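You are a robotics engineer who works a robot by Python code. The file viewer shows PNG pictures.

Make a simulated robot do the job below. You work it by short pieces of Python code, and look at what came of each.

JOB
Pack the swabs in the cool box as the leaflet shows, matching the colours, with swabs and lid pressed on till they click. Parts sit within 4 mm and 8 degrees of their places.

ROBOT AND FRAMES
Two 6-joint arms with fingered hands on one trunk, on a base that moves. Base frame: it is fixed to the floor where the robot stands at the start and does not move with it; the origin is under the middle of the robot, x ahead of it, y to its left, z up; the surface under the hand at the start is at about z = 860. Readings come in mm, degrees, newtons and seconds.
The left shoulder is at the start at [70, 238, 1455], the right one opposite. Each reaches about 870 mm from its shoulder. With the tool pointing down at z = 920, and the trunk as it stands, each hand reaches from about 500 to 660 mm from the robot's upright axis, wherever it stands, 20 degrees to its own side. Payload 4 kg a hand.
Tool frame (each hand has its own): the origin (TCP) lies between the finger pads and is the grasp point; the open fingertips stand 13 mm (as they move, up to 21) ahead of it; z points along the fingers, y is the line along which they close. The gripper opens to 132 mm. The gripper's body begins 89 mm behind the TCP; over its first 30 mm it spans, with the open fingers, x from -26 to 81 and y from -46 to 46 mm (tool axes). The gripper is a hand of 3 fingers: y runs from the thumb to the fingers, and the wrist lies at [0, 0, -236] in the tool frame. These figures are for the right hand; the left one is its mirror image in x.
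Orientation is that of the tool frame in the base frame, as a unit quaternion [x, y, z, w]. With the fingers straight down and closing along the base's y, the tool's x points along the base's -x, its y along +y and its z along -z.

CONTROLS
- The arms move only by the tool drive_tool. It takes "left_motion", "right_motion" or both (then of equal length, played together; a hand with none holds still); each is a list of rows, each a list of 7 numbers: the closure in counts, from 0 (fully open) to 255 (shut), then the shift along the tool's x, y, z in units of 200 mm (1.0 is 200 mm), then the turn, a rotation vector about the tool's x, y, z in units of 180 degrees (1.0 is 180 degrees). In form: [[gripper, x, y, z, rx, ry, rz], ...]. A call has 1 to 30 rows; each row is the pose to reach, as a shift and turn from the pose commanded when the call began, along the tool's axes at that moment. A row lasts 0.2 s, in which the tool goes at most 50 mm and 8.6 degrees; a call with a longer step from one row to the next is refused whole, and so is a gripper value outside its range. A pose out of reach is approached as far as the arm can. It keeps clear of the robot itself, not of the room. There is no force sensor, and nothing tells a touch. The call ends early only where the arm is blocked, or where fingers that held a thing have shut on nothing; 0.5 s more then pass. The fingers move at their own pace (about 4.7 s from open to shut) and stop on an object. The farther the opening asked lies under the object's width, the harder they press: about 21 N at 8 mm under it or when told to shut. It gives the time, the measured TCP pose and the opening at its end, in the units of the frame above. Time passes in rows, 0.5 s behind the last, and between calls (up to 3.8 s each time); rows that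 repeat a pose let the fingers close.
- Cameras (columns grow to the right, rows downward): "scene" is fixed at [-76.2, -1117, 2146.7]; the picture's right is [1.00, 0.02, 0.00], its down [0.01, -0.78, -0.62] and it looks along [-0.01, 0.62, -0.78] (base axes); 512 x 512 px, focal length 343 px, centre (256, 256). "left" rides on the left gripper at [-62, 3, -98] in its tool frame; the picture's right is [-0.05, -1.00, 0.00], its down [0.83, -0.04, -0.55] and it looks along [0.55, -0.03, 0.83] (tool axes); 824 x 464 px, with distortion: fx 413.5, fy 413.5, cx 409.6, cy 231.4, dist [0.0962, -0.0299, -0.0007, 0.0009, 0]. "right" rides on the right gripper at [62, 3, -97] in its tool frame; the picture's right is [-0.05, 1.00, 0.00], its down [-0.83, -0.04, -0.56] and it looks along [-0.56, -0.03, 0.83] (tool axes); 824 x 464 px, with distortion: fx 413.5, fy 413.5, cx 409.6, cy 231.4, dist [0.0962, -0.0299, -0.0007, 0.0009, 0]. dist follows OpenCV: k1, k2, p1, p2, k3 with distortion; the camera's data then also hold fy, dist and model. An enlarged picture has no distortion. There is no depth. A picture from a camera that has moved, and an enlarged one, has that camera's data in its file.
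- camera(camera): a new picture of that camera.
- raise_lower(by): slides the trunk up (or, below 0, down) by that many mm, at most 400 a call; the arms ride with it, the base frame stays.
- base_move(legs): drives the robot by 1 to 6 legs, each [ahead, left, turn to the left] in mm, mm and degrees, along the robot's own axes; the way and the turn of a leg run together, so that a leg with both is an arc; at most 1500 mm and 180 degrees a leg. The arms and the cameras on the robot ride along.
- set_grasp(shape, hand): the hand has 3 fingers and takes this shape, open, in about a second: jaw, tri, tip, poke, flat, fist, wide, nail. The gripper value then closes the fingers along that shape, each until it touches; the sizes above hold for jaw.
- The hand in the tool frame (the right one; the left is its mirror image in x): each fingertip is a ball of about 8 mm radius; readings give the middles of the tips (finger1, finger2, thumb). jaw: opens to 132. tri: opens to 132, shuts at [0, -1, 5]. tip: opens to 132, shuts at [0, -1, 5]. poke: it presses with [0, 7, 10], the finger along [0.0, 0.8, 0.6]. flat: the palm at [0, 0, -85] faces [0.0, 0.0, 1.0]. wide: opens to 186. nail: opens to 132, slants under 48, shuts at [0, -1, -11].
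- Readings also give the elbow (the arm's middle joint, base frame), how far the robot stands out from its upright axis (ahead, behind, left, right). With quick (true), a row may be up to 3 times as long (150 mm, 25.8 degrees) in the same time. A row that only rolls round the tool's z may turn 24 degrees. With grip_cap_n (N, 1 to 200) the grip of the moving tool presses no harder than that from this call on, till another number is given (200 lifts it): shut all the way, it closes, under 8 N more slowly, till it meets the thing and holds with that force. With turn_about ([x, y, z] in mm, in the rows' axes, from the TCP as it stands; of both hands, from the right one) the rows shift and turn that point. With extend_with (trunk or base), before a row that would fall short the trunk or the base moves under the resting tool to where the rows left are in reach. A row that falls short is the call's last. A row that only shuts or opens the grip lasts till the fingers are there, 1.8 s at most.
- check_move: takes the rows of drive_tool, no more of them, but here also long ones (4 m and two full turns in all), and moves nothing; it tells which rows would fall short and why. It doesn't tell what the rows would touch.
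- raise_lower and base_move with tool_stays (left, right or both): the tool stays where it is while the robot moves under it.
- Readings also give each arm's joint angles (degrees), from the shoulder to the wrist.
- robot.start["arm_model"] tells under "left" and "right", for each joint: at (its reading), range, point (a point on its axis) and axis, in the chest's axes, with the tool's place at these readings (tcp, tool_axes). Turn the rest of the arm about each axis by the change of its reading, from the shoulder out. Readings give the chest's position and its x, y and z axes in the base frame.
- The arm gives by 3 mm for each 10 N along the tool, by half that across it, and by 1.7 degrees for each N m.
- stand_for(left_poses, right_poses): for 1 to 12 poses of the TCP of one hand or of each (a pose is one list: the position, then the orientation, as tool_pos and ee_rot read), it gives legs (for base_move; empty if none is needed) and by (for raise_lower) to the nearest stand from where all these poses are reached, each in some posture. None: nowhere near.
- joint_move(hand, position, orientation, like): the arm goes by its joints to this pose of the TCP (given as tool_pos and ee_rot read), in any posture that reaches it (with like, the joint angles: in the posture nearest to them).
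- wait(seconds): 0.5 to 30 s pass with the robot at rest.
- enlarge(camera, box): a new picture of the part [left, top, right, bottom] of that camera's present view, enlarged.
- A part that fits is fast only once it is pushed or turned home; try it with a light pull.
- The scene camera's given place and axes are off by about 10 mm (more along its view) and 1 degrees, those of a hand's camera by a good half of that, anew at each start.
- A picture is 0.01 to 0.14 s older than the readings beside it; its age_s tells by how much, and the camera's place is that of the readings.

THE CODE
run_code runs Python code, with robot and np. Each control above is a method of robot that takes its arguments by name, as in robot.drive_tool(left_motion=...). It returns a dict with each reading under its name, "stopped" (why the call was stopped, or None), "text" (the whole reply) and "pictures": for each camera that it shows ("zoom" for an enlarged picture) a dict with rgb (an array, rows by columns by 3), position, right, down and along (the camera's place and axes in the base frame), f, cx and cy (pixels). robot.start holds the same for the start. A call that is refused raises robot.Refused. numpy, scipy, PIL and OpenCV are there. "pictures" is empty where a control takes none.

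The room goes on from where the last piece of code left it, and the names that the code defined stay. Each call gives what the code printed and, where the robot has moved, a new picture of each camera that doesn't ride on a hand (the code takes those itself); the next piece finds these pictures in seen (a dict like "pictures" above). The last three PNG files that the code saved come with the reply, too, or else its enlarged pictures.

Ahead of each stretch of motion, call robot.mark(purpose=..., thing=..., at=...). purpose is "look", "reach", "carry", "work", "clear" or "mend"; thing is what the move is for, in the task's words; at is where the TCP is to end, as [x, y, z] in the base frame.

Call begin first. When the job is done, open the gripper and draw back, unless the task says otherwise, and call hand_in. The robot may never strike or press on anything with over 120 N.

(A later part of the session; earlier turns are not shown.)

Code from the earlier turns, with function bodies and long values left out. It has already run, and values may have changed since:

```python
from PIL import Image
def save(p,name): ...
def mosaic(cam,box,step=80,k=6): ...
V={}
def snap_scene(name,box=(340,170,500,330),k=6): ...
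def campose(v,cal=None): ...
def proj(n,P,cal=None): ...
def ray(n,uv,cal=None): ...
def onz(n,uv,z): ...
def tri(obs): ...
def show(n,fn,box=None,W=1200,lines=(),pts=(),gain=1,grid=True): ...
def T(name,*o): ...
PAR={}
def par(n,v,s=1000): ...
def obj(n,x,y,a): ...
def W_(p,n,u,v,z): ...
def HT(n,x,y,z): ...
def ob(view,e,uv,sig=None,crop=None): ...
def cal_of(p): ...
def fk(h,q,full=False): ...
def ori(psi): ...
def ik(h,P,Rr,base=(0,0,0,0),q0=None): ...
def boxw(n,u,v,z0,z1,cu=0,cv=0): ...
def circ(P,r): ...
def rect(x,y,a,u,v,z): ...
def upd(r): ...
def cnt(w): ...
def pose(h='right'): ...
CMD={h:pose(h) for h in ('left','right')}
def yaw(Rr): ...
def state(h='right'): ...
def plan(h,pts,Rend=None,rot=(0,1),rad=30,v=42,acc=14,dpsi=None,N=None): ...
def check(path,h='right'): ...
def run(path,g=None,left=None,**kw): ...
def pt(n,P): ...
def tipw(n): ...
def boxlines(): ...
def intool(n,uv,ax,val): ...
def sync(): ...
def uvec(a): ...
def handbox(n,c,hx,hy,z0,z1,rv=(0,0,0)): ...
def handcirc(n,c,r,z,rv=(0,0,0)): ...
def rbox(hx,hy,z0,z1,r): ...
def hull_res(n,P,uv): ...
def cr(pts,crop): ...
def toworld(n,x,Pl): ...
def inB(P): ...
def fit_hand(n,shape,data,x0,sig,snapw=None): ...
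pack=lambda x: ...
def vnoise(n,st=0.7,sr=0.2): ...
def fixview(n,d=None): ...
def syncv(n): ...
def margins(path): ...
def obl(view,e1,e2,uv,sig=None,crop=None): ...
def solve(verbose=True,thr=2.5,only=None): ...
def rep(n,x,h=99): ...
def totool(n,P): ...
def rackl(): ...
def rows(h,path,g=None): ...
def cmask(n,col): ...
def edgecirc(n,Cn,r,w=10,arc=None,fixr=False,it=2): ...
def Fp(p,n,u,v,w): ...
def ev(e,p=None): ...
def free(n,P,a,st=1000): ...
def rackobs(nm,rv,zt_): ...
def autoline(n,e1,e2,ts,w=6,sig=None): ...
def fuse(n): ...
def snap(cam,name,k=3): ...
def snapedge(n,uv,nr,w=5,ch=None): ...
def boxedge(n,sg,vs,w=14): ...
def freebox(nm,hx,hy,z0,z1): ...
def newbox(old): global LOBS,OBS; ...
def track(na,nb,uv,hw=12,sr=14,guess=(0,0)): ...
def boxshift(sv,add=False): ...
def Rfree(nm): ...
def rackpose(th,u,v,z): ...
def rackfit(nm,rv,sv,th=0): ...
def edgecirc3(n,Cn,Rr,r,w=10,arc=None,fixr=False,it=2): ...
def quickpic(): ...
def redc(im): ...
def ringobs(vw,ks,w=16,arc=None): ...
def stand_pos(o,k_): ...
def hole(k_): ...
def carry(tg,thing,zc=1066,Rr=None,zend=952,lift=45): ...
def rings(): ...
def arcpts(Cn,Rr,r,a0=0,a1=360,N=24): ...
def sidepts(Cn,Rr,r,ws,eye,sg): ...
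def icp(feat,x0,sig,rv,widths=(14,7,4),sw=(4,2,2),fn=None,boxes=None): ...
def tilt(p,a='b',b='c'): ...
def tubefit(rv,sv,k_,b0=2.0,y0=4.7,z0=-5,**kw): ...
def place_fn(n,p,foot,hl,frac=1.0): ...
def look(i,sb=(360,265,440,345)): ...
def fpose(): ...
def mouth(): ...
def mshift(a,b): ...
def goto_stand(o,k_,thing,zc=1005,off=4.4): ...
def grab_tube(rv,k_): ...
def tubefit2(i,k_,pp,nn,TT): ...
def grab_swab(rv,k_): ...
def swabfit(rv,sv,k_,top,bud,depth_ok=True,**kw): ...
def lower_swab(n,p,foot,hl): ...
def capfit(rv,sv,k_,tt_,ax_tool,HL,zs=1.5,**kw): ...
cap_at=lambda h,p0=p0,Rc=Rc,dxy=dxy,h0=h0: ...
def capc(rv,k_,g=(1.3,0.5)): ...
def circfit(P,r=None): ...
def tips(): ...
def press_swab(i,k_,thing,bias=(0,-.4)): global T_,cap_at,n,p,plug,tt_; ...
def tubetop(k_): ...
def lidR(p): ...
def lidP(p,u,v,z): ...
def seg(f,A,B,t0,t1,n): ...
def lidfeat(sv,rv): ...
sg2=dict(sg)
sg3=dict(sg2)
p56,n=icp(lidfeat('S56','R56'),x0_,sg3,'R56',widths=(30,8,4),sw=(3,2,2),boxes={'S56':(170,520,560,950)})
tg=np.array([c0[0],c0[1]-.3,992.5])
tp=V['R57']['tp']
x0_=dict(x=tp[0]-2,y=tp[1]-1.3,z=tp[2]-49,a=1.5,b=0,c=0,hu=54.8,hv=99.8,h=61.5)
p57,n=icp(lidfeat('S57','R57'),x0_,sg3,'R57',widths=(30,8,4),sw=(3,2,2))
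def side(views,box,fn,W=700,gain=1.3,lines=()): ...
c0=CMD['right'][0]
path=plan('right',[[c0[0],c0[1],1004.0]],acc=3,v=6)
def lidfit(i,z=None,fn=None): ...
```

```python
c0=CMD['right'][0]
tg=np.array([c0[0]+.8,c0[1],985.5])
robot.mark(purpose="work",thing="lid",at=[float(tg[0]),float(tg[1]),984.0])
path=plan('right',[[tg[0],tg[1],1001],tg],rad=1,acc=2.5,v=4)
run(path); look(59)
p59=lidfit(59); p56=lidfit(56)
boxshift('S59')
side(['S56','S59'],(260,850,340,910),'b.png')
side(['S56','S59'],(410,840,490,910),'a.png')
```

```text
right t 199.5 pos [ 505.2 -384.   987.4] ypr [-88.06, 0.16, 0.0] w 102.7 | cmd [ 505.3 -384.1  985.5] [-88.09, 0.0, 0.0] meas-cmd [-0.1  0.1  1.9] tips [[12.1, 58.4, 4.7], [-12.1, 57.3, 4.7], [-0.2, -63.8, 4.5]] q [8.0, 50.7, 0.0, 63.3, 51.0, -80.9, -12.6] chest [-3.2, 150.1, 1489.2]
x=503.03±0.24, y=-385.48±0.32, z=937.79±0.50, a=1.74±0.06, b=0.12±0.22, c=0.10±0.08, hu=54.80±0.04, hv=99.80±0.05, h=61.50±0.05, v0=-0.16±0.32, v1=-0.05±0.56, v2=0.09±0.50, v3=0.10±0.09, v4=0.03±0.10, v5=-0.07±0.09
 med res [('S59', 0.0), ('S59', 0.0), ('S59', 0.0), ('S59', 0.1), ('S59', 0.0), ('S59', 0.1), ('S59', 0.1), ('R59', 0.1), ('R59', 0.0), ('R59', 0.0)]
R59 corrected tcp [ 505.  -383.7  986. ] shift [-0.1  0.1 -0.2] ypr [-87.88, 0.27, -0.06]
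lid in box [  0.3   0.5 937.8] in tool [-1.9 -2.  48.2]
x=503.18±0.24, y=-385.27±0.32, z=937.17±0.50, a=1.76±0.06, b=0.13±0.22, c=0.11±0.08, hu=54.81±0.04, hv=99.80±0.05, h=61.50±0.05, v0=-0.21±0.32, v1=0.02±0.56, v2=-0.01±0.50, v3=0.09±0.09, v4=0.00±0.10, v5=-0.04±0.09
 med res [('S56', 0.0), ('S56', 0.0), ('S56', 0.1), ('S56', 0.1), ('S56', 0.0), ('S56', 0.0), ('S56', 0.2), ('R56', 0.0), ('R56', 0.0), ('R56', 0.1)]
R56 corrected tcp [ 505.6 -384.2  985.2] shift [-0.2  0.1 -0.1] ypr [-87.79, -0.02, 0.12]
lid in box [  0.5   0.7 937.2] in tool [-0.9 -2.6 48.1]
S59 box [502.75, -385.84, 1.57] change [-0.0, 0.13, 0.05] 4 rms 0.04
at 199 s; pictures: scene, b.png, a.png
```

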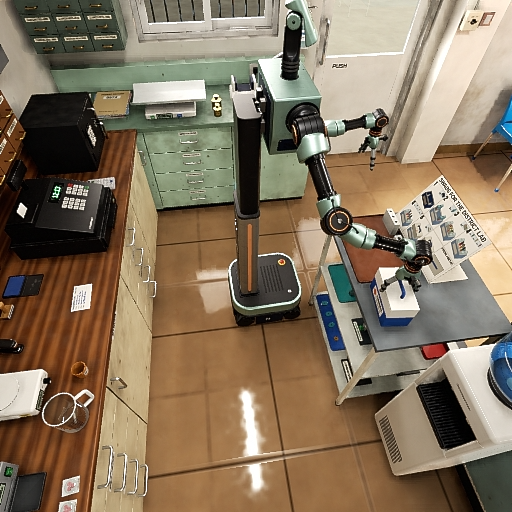

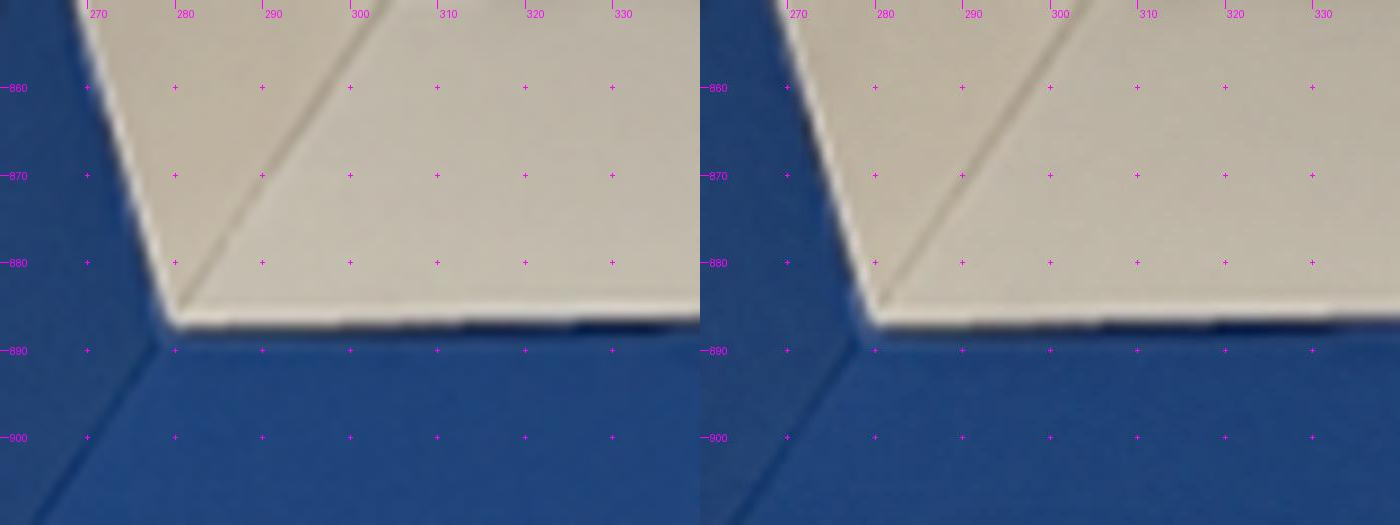

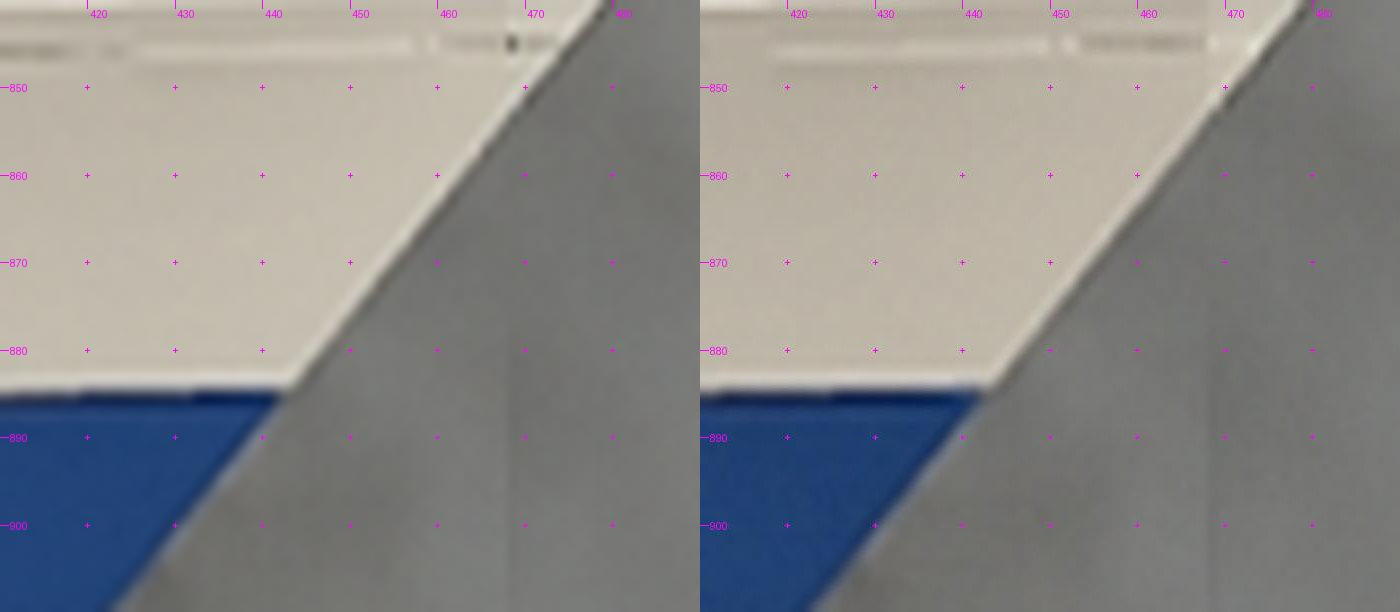

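```python
c0=CMD['right'][0]
tg=np.array([c0[0]-.6,c0[1],972.0])
path=plan('right',[tg],acc=2,v=3)
run(path); look(60)
p60=lidfit(60,z=936.5)
boxshift('S60')
side(['S59','S60'],(260,850,340,910),'b.png')
side(['S59','S60'],(180,600,260,660),'a.png')
show('R60','c.png',W=1100)
```

```text
right t 201.3 pos [ 505.6 -383.9  979.9] ypr [-87.89, 0.0, 0.0] w 103.4 | cmd [ 504.7 -384.1  972. ] [-88.09, 0.0, 0.0] meas-cmd [0.9 0.2 7.9] tips [[11.4, 58.8, 4.6], [-12.1, 57.3, 4.7], [0.0, -64.7, 4.4]] q [9.3, 49.5, 0.0, 61.2, 49.6, -80.3, -13.9] chest [-6.2, 151.7, 1489.6]
x=503.50±0.24, y=-385.37±0.32, z=937.21±0.50, a=1.72±0.06, b=0.24±0.22, c=0.10±0.08, hu=54.80±0.04, hv=99.80±0.05, h=61.50±0.05, v0=-0.27±0.32, v1=-0.06±0.56, v2=0.11±0.50, v3=0.09±0.09, v4=0.01±0.10, v5=-0.05±0.09
 med res [('S60', 0.0), ('S60', 0.0), ('S60', 0.1), ('S60', 0.2), ('S60', 0.0), ('S60', 0.0), ('S60', 0.0), ('R60', 0.0), ('R60', 0.0), ('R60', 0.0)]
R60 corrected tcp [ 505.7 -383.8  979.4] shift [-0.3  0.1 -0.2] ypr [-87.86, 0.11, -0.08]
lid in box [  0.8   0.6 937.2] in tool [-1.6 -2.2 42.2]
S60 box [502.82, -385.87, 1.57] change [0.08, 0.1, 0.05] 4 rms 0.05
at 201 s; pictures: scene, b.png, a.png, c.png
```

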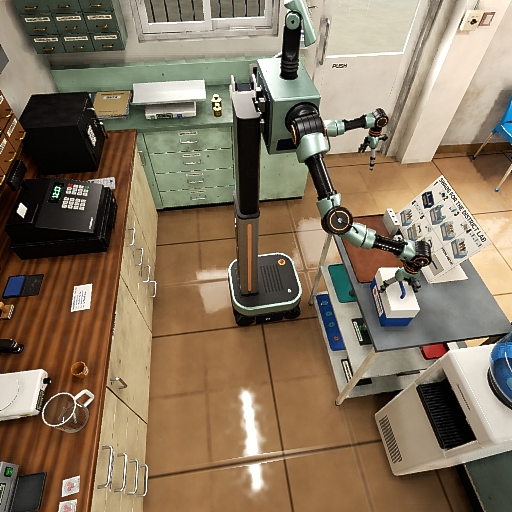

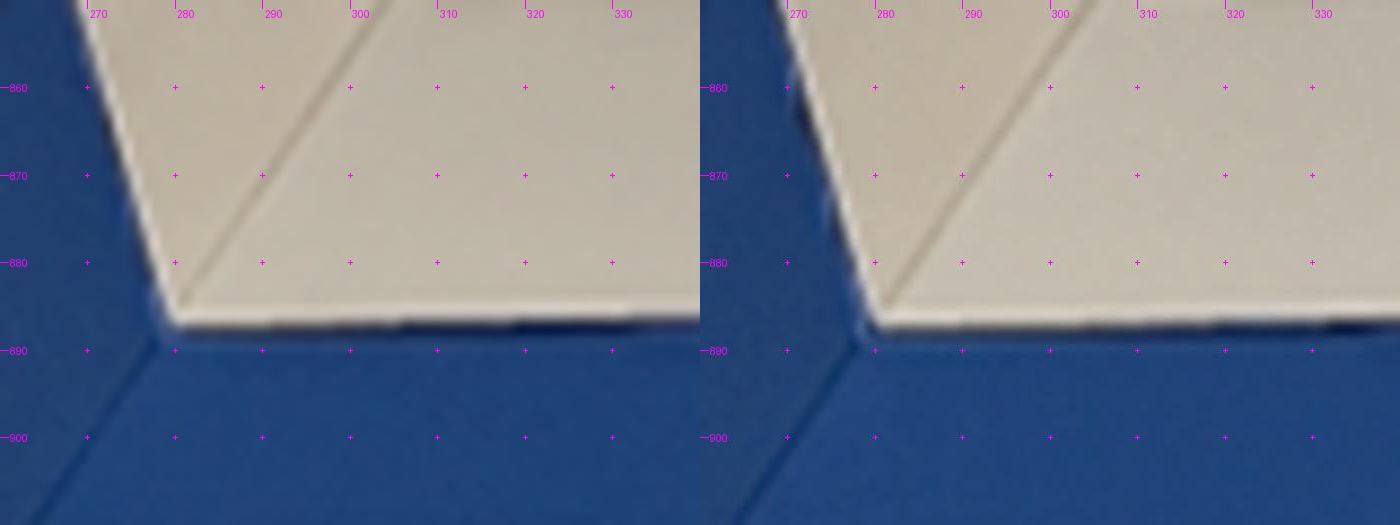

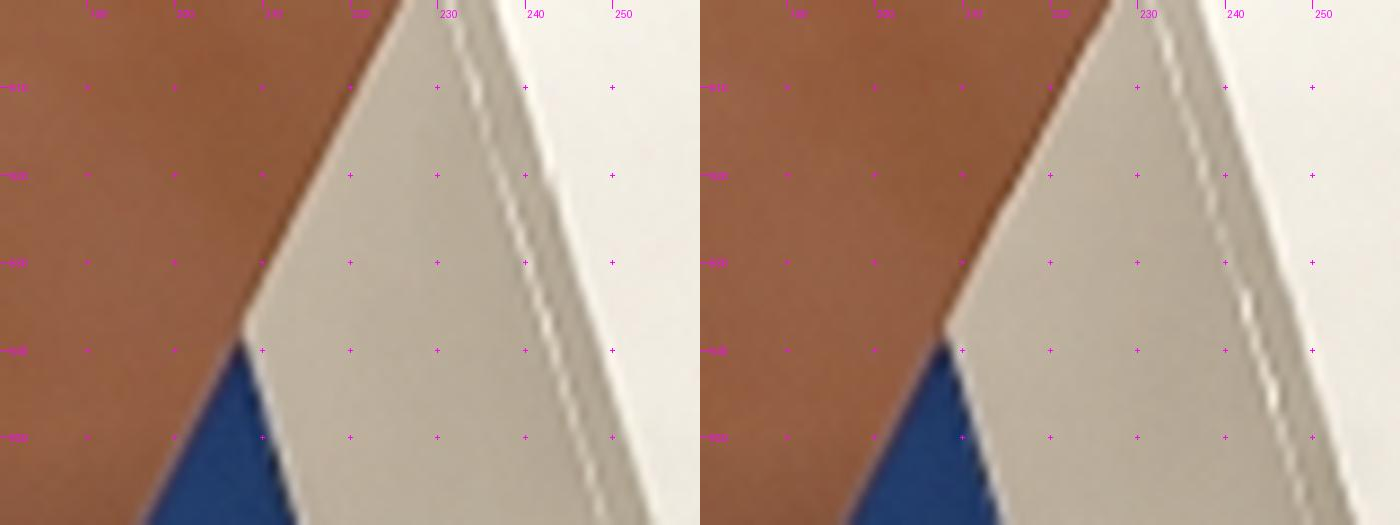

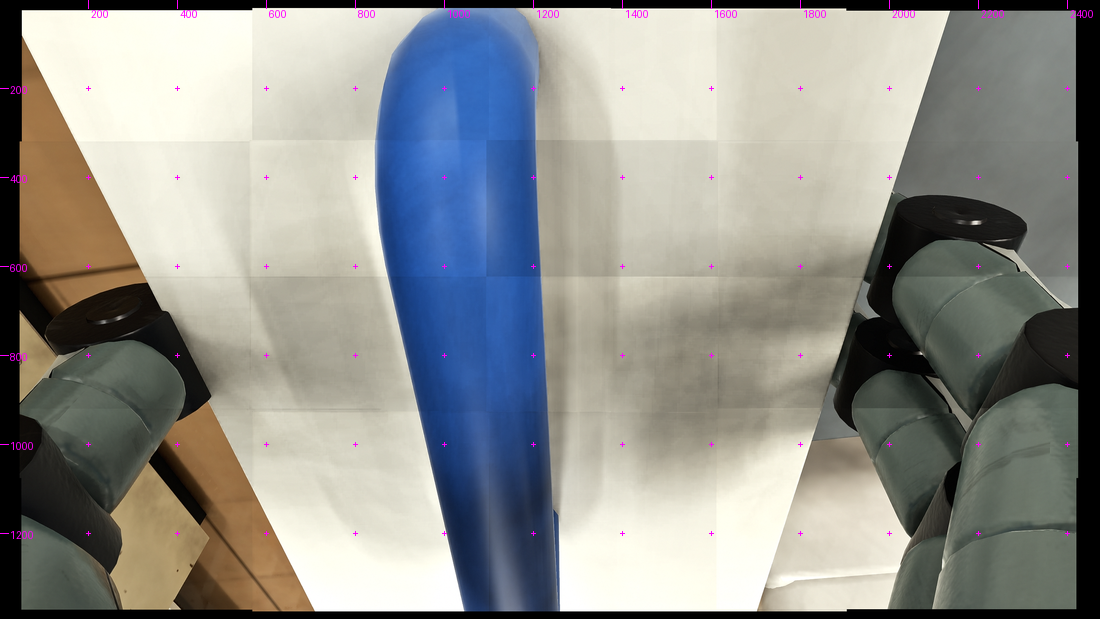

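```python
c=robot.camera(camera='left')['pictures']['left']
Image.fromarray(c['rgb']).save('a.png')
P=W_(PAR,'B',0,100,937)-np.array(c['position'])
print(c['position'],c['along'],[P@np.array(c[k]) for k in('right','down','along')])
print(V['R52']['tp'])
```

```text
[ 583.3  429.6 1120.3] [-0.5 -0.1 -0.8] [np.float64(678.1862040777185), np.float64(99.91875133042325), np.float64(287.5598341552612)]
[ 507.  -166.4  915. ]
at 201 s; pictures: a.png
```

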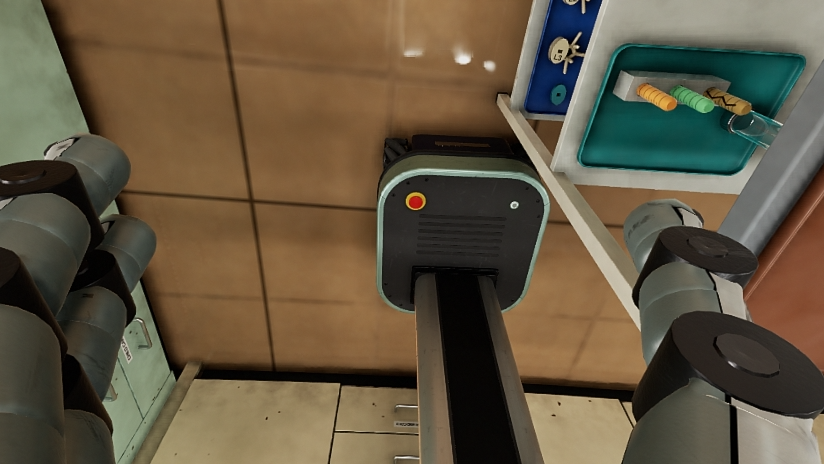

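```python
c0=CMD['right'][0]
bc=W_(PAR,'B',0.5,0.3,1010)
robot.mark(purpose="work",thing="lid",at=[float(v) for v in bc])
R0=CMD['right'][1]
path=[(np.array([c0[0]+.3,c0[1],976.]),R0),(np.array([c0[0]+.5,c0[1],978.5]),R0),(np.array([c0[0]+.5,c0[1],978.5]),R0)]
run(path,cnt(122))
```

```text
right t 202.4 pos [ 505.1 -384.1  978.8] ypr [-87.89, 0.0, -0.16] w 119.8 | cmd [ 505.2 -384.1  978.5] [-88.09, 0.0, 0.0] meas-cmd [-0.1  0.   0.3] tips [[12.1, 69.0, 4.3], [-11.0, 69.1, 4.9], [0.0, -71.8, 3.8]] q [8.4, 49.9, 0.0, 62.2, 50.2, -80.4, -13.3] chest [-2.7, 150.4, 1489.4]
at 202 s; pictures: scene
```

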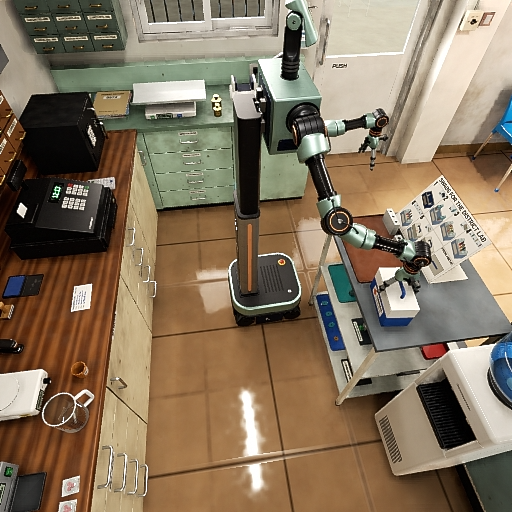

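```python
look(61); p61=lidfit(61,z=937)
tg=np.array([bc[0],bc[1],1021.])
path=plan('right',[tg],acc=10,v=20); n=len(path); print(n)
path=path+[path[-1]]
run(path,[cnt(122)]*(n-1)+[cnt(70)]*2)
look(62)
show('R62','a.png',W=1100); show('S62','b.png',box=(150,520,590,960),W=800)
```

```text
x=503.34±0.24, y=-385.68±0.32, z=937.97±0.50, a=1.65±0.07, b=0.11±0.22, c=0.09±0.08, hu=54.79±0.04, hv=99.80±0.05, h=61.49±0.05, v0=-0.21±0.32, v1=-0.17±0.56, v2=0.27±0.50, v3=0.14±0.09, v4=0.03±0.10, v5=-0.07±0.09
 med res [('S61', 0.0), ('S61', 0.0), ('S61', 0.1), ('S61', 0.0), ('S61', 0.0), ('S61', 0.2), ('S61', 0.2), ('R61', 0.2), ('R61', 0.0), ('R61', 0.1)]
R61 corrected tcp [ 504.8 -383.9  978.8] shift [-0.2  0.2 -0.5] ypr [-87.86, 0.25, -0.19]
lid in box [  0.6   0.3 938. ] in tool [-1.9 -1.3 40.8]
5
right t 204.1 pos [ 504.1 -385.9 1021.4] ypr [-87.89, 0.0, -0.16] w 84.7 | cmd [ 503.2 -385.7 1021. ] [-88.09, 0.0, 0.0] meas-cmd [ 0.9 -0.2  0.4] tips [[12.3, 46.2, 5.2], [-11.4, 45.5, 4.9], [0.7, -53.5, 4.5]] q [4.9, 55.8, 0.0, 69.7, 56.1, -83.5, -8.8] chest [-2.5, 150.0, 1489.4]
at 204 s; pictures: scene, a.png, b.png
```

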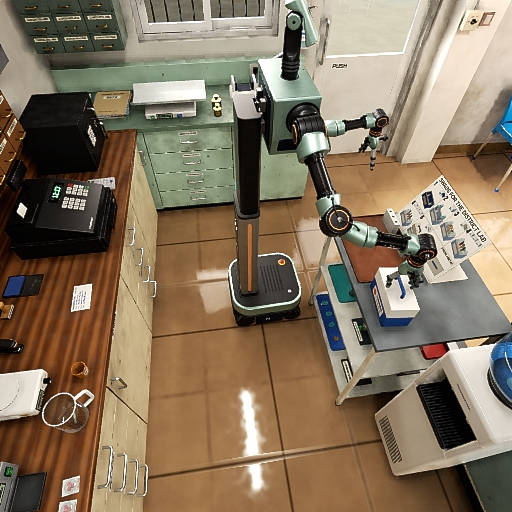

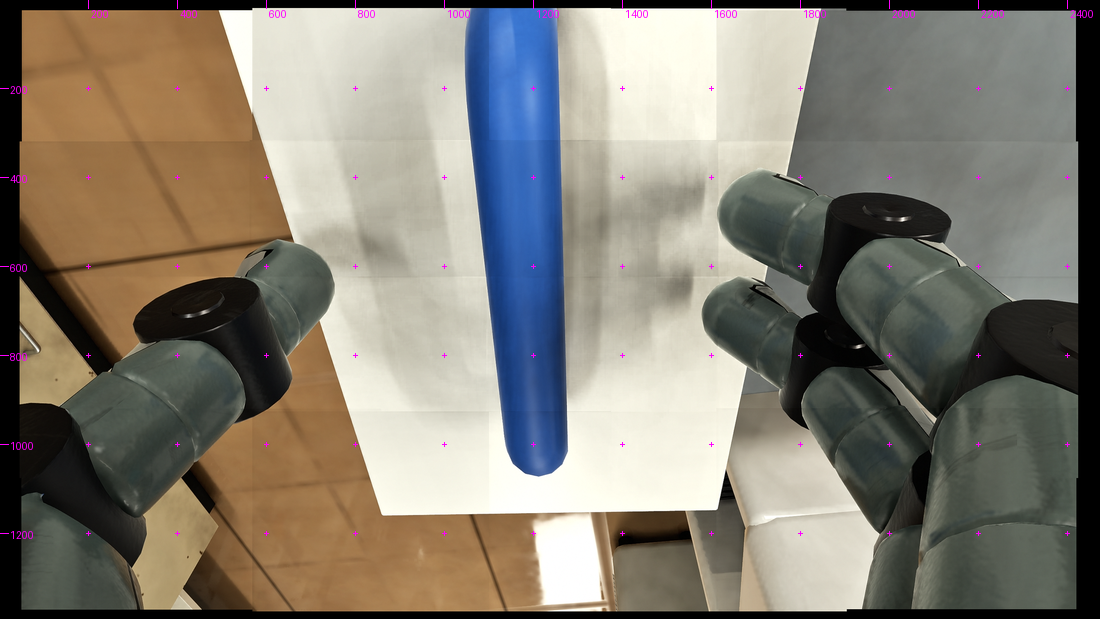

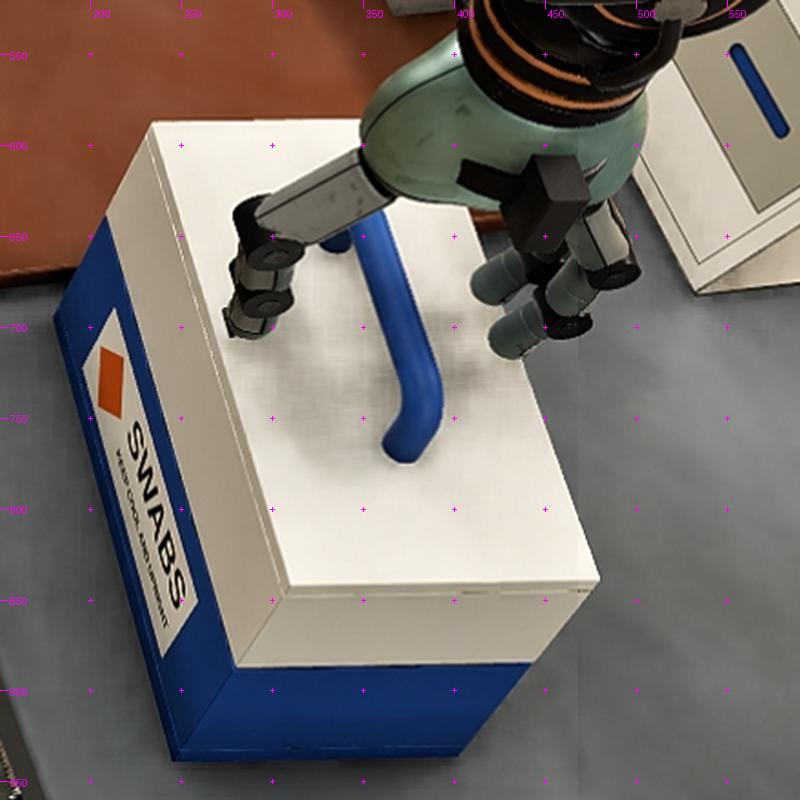

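```python
r=robot.camera(camera='right'); print(r['text'][:1500]); look(63)
show('R63','a.png',W=1100)
```

```text
taken
at 204 s; pictures: a.png
```

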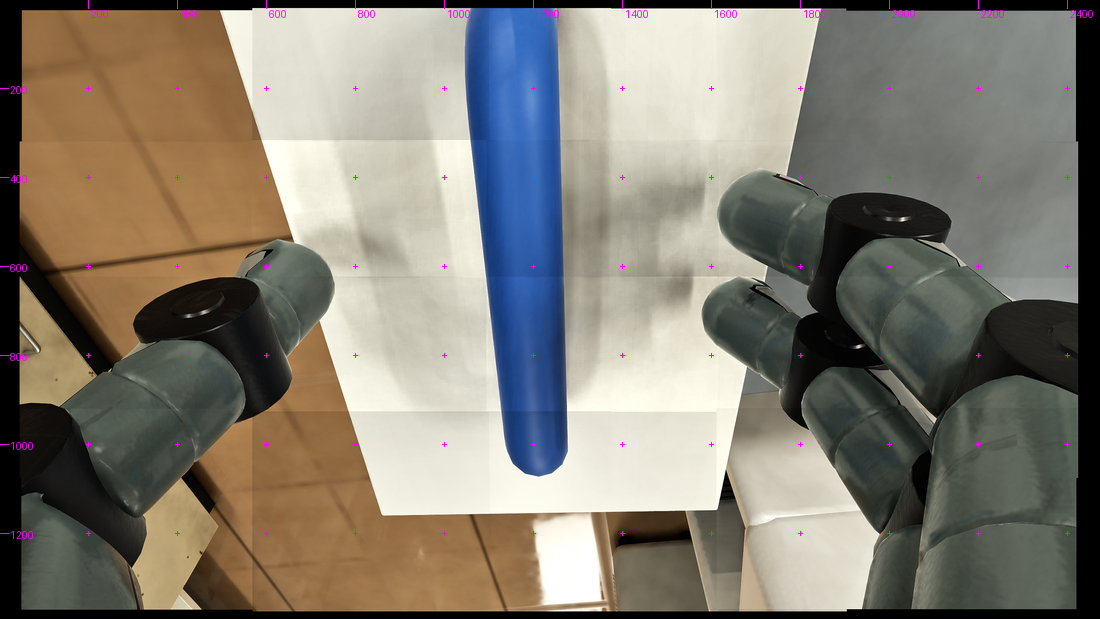

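```python
path=[(np.array([bc[0],bc[1],z]),R0) for z in (1019,1016,1013.5)]
run(path,cnt(66))
```

```text
right t 205.4 pos [ 504.4 -385.5 1014.6] ypr [-87.89, 0.17, -0.16] w 64.9 | cmd [ 503.2 -385.7 1013.5] [-88.09, 0.0, 0.0] meas-cmd [1.2 0.2 1.1] tips [[11.9, 39.8, 4.7], [-11.6, 41.7, 4.2], [0.3, -42.1, 4.4]] q [5.5, 54.7, 0.0, 68.5, 55.1, -83.1, -9.6] chest [-2.5, 150.1, 1489.4]
at 205 s; pictures: scene
```

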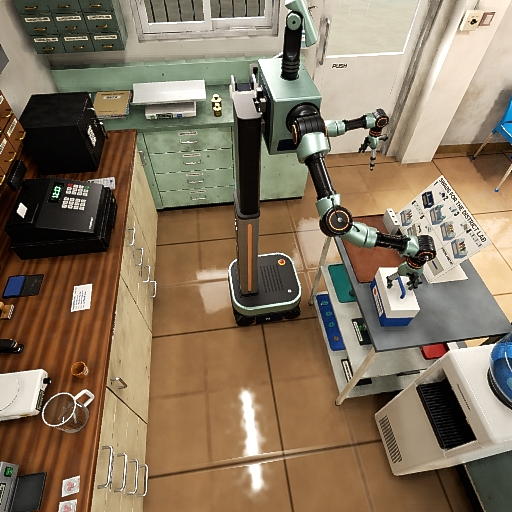

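```python
path=plan('right',[[bc[0]-1.5,bc[1],995.0]],acc=2,v=3)
run(path); look(64)
def lidtrack(a,b):
    out=[]
    for uv in [(280.3,886.5),(308.5,842.5),(480,839),(443,884),(233,587),(208,638),(245,938),(259,850),(212,690)]:
        d,q=track(a,b,np.array(uv,float),guess=np.zeros(2),sr=8); out.append((np.round(d,2).tolist(),round(q,2)))
    print(a,b,out)
lidtrack('S63','S64')
boxshift('S64')
side(['S63','S64'],(260,850,340,910),'b.png')
side(['S63','S64'],(150,520,590,960),'a.png')
show('R64','c.png',W=1100)
```

```text
right t 207.2 pos [ 504.9 -386.2 1012.6] ypr [-87.89, -0.33, 0.48] w 64.9 | cmd [ 501.7 -385.7  995. ] [-88.09, 0.0, 0.0] meas-cmd [ 3.2 -0.5 17.6] tips [[11.9, 39.8, 4.7], [-12.1, 39.4, 4.8], [0.3, -42.1, 4.4]] q [6.6, 53.7, 0.0, 66.5, 53.7, -82.1, -10.9] chest [-8.2, 155.7, 1488.9]
S63 S64 [([-0.0, -0.01], 1.0), ([0.07, 0.01], 0.99), ([0.03, 0.02], 1.0), ([0.05, 0.04], 1.0), ([-0.04, 0.09], 1.0), ([0.04, 0.12], 1.0), ([0.03, -0.0], 1.0), ([0.03, 0.0], 1.0), ([0.0, 0.09], 1.0)]
S64 box [502.82, -385.84, 1.58] change [0.08, 0.13, 0.05] 4 rms 0.05
at 207 s; pictures: scene, b.png, a.png, c.png
```

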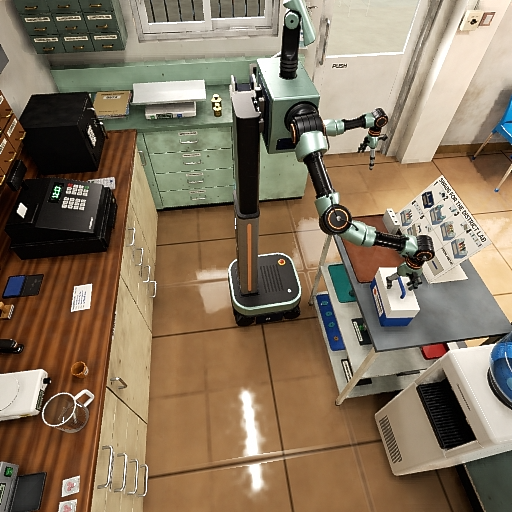

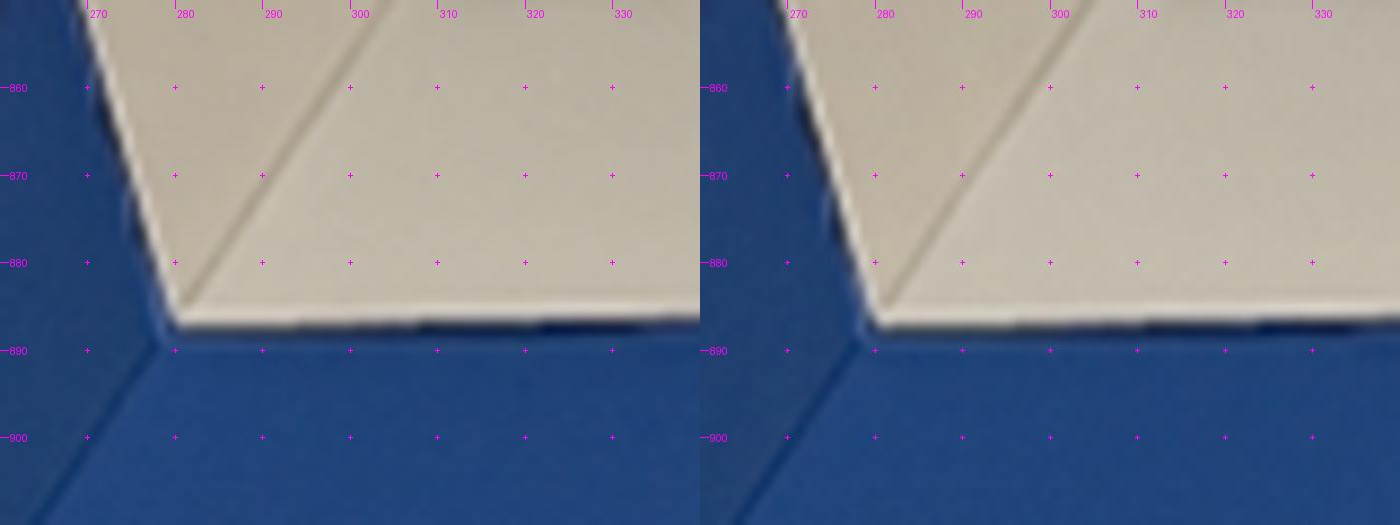

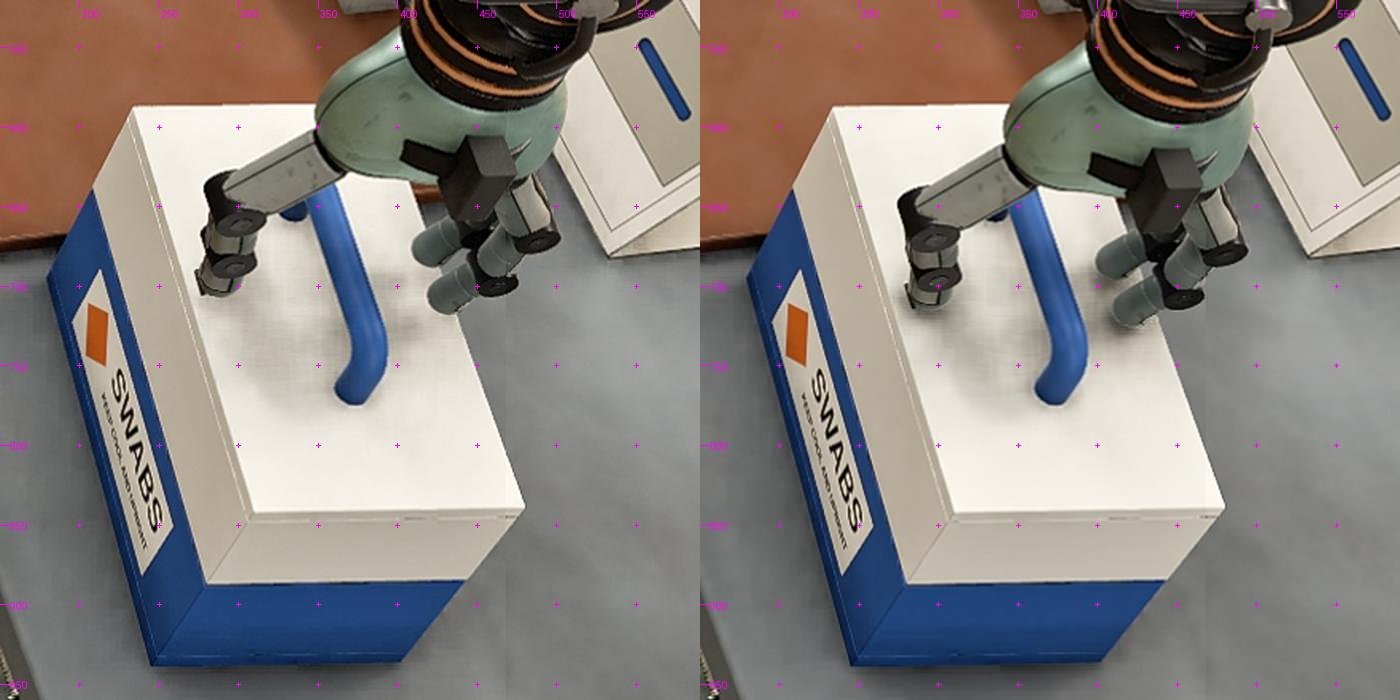

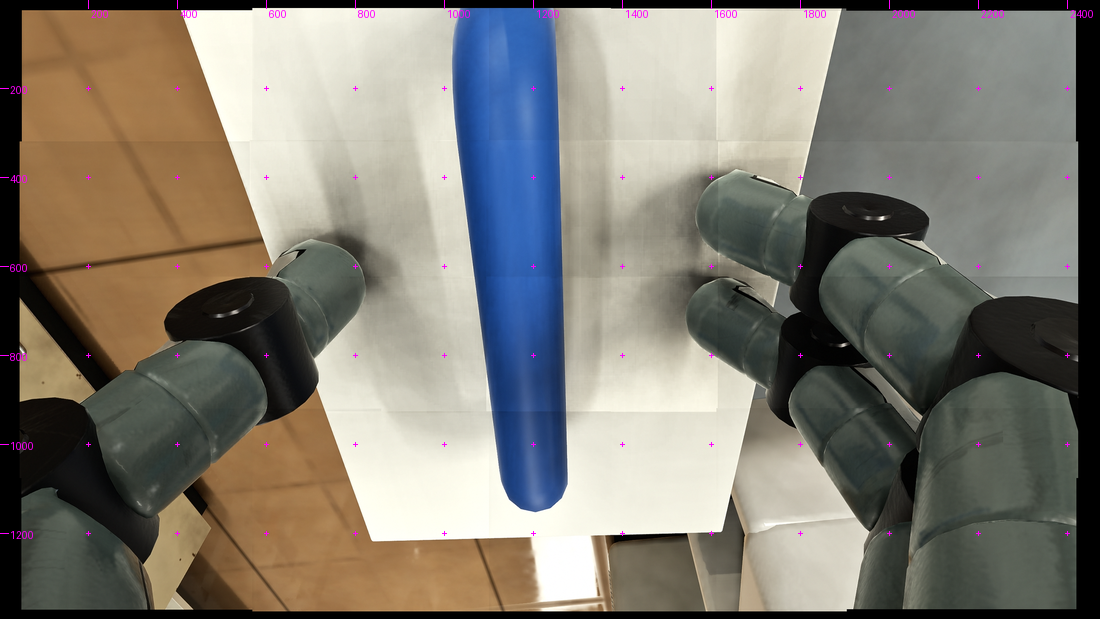

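```python
pl=dict(p61)
def cyl_edges(v,zc,r,v0=-30,v1=30):
    C=campose(V[v])[0]; A=lidP(pl,0,v0,61.5+zc);B=lidP(pl,0,v1,61.5+zc); d=(B-A)/np.linalg.norm(B-A)
    w=C-A; w-=d*(w@d); D=np.linalg.norm(w); w/=D; n_=np.cross(d,w); s=r/D
    return [[A+r*(w*s+k*n_*np.sqrt(1-s*s)),B+r*(w*s+k*n_*np.sqrt(1-s*s))] for k in(-1,1)]
show('S64','b.png',box=(300,610,440,790),W=800,lines=[cyl_edges('S64',25,7)])
show('R64','a.png',box=(800,0,1600,1200),W=800,lines=[cyl_edges('R64',25,7)])
```

```text
at 207 s; pictures: b.png, a.png
```

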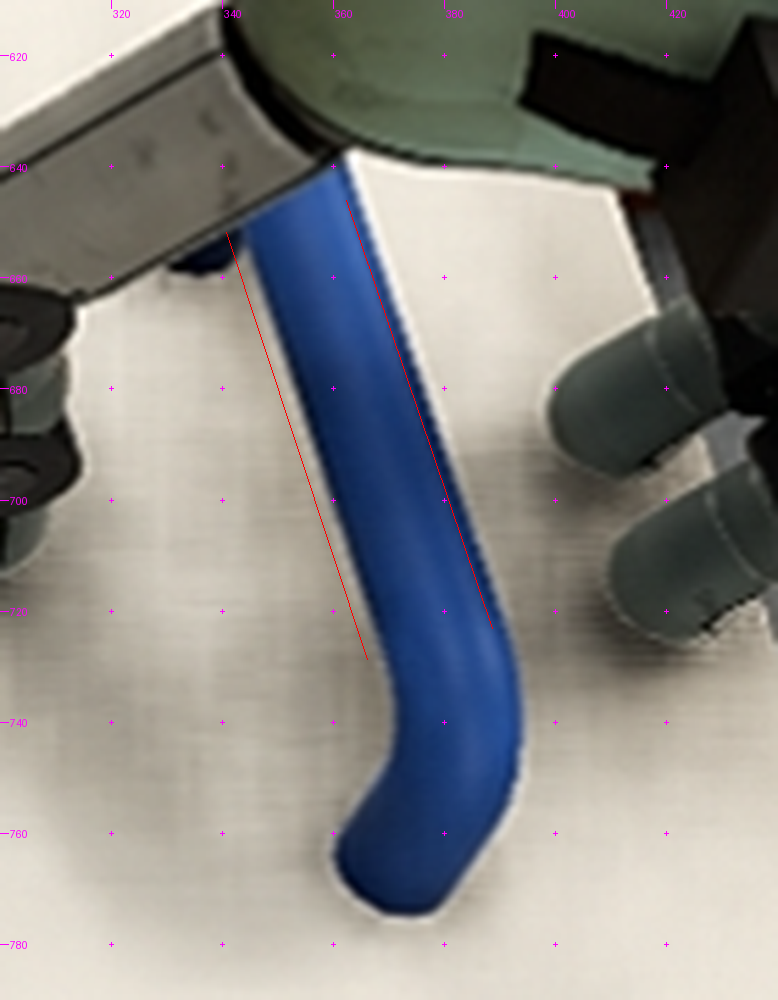

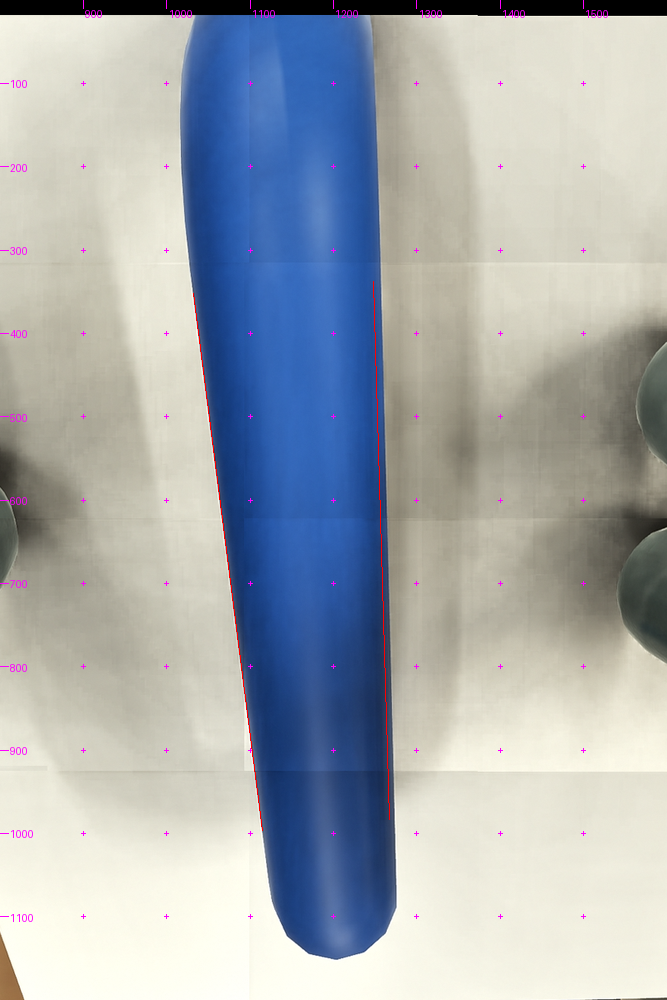

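```python
tg=np.array([503.4,bc[1],1031.0])
robot.mark(purpose="reach",thing="lid",at=[float(v) for v in tg])
path=plan('right',[[tg[0],tg[1],1013],tg],acc=6,v=12,rad=5); n=len(path); print([round(p[2]) for p,_ in path])
g=[cnt(66) if p[2]<1018 else cnt(18) for p,_ in path]
run(path+[path[-1]],g+[cnt(17.5)])
look(65); lidtrack('S63','S65')
show('R65','a.png',W=1100)
```

```text
[997, 1003, 1013, 1023, 1029, 1031]
right t 209.0 pos [ 502.9 -385.3 1030.4] ypr [-87.89, 0.09, -0.24] w 18.8 | cmd [ 503.4 -385.7 1031. ] [-88.09, 0.0, 0.0] meas-cmd [-0.5  0.4 -0.6] tips [[12.1, 14.7, 2.7], [-11.9, 13.7, 3.2], [-0.2, -12.5, 1.7]] q [4.6, 56.9, 0.0, 70.9, 57.2, -84.3, -8.0] chest [-3.0, 150.2, 1488.9]
S63 S65 [([0.08, -0.03], 1.0), ([0.18, 0.0], 0.99), ([0.14, 0.01], 0.99), ([0.05, -0.01], 1.0), ([-0.04, -0.05], 1.0), ([0.12, 0.12], 1.0), ([0.06, -0.04], 1.0), ([0.08, -0.1], 0.99), ([0.06, 0.01], 1.0)]
at 209 s; pictures: scene, a.png
```

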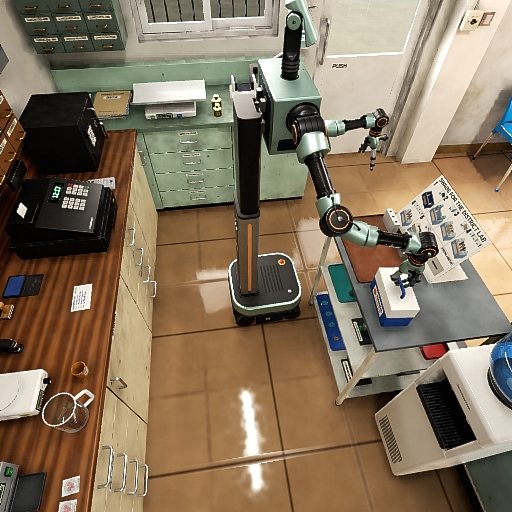

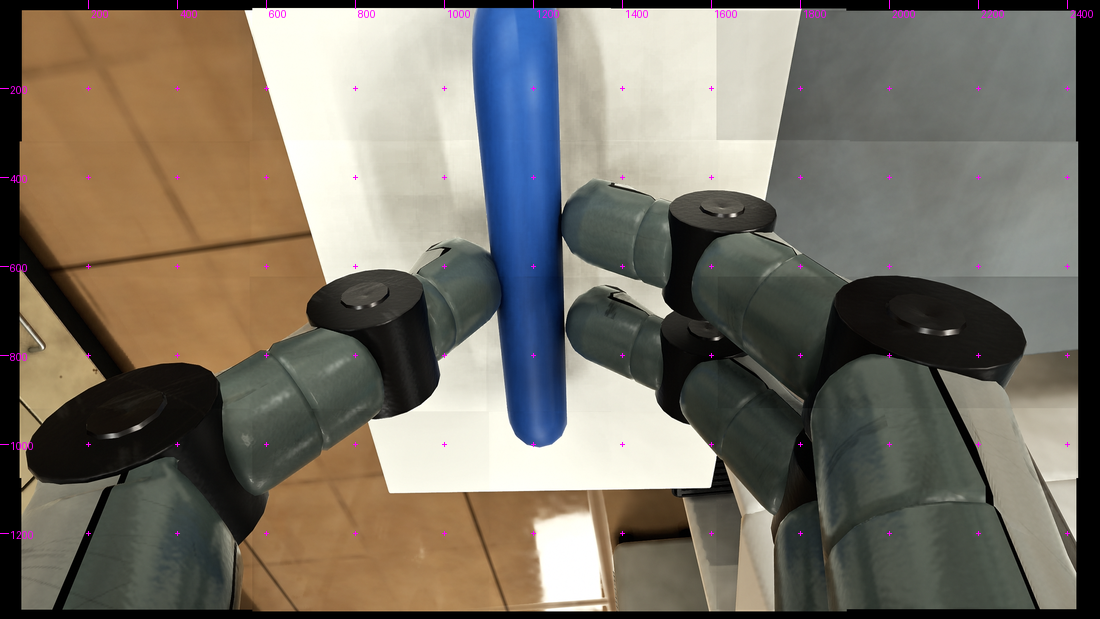

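```python
run([CMD['right']],cnt(6))
look(66); lidtrack('S63','S66'); print(fpose())
show('R66','a.png',W=1100)
```

```text
right t 209.5 pos [ 503.1 -385.4 1030.9] ypr [-87.89, 0.09, -0.24] w 16.1 | cmd [ 503.4 -385.7 1031. ] [-88.09, 0.0, 0.0] meas-cmd [-0.3  0.3 -0.1] tips [[11.9, 12.9, 3.6], [-11.5, 13.2, 2.9], [0.0, -12.2, 1.7]] q [4.7, 56.9, 0.0, 70.9, 57.1, -84.3, -8.0] chest [-3.2, 150.3, 1488.9]
S63 S66 [([0.11, -0.04], 1.0), ([0.17, -0.01], 1.0), ([0.12, -0.12], 1.0), ([0.09, -0.01], 1.0), ([-0.02, -0.04], 1.0), ([0.14, 0.06], 1.0), ([0.1, -0.09], 0.99), ([0.08, -0.13], 0.99), ([0.09, 0.01], 0.99)]
[ 502.8 -385.1 1031.1]
at 210 s; pictures: scene, a.png
```

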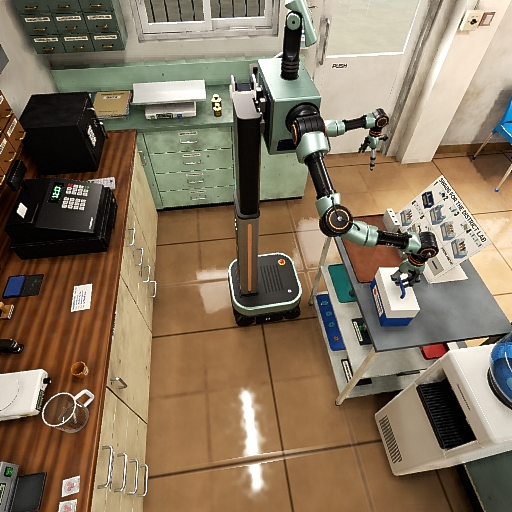

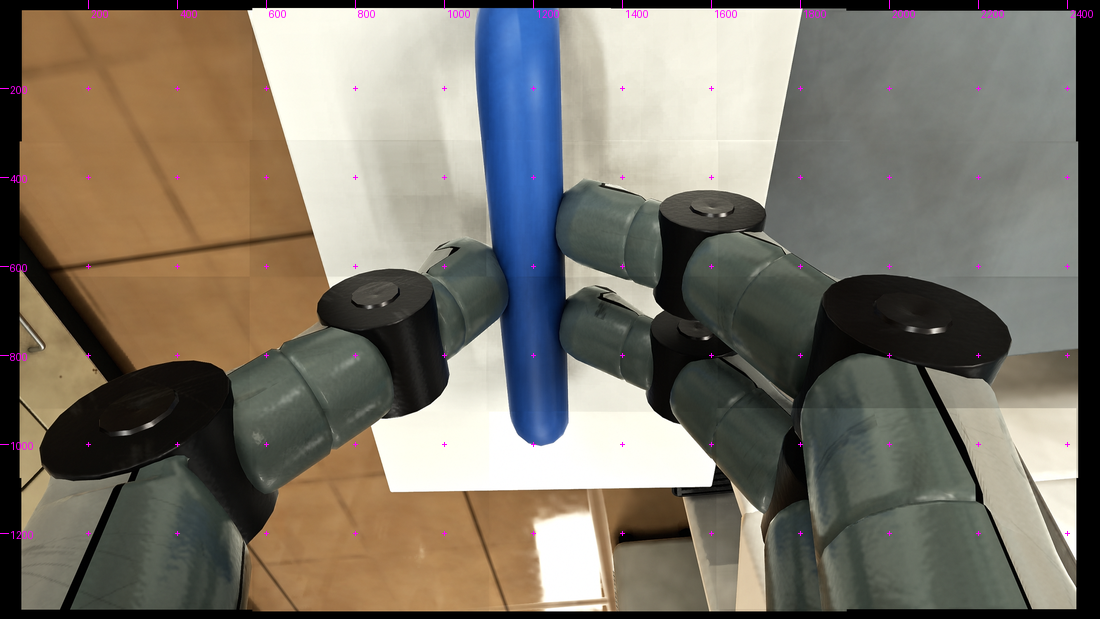

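```python
c0=CMD['right'][0]
robot.mark(purpose="work",thing="lid",at=[float(c0[0]),float(c0[1]),1033.5])
run([(c0+[0,0,1.2],R0),(c0+[0,0,2.5],R0)])
look(67); lidtrack('S66','S67'); print(fpose())
for uv in [(881,1104),(1604,1093),(1215,1000)]:
    print(track('R66','R67',np.array(uv,float),guess=np.zeros(2),sr=25))
side(['S66','S67'],(220,810,400,960),'b.png')
```

```text
right t 210.1 pos [ 503.6 -386.6 1032.1] ypr [-87.89, 0.25, -0.24] w 15.5 | cmd [ 503.4 -385.7 1033.5] [-88.09, 0.0, 0.0] meas-cmd [ 0.2 -0.9 -1.4] tips [[11.9, 12.9, 3.6], [-11.4, 13.0, 3.2], [0.0, -12.2, 1.7]] q [4.4, 57.2, 0.0, 71.2, 57.5, -84.3, -7.8] chest [-2.5, 149.7, 1488.8]
S66 S67 [([0.02, -0.01], 1.0), ([0.02, -0.02], 1.0), ([0.03, -0.0], 1.0), ([0.04, 0.01], 1.0), ([0.01, -0.01], 1.0), ([0.02, -0.01], 1.0), ([0.04, -0.0], 1.0), ([0.03, 0.01], 1.0), ([0.0, 0.02], 1.0)]
[ 503.4 -386.  1031.9]
(array([-0.5, -1.5]), 0.9967572689056396)
(array([-1.7, -1.4]), 0.9909669160842896)
(array([-1.3, -2.3]), 0.9980560541152954)
at 210 s; pictures: scene, b.png
```

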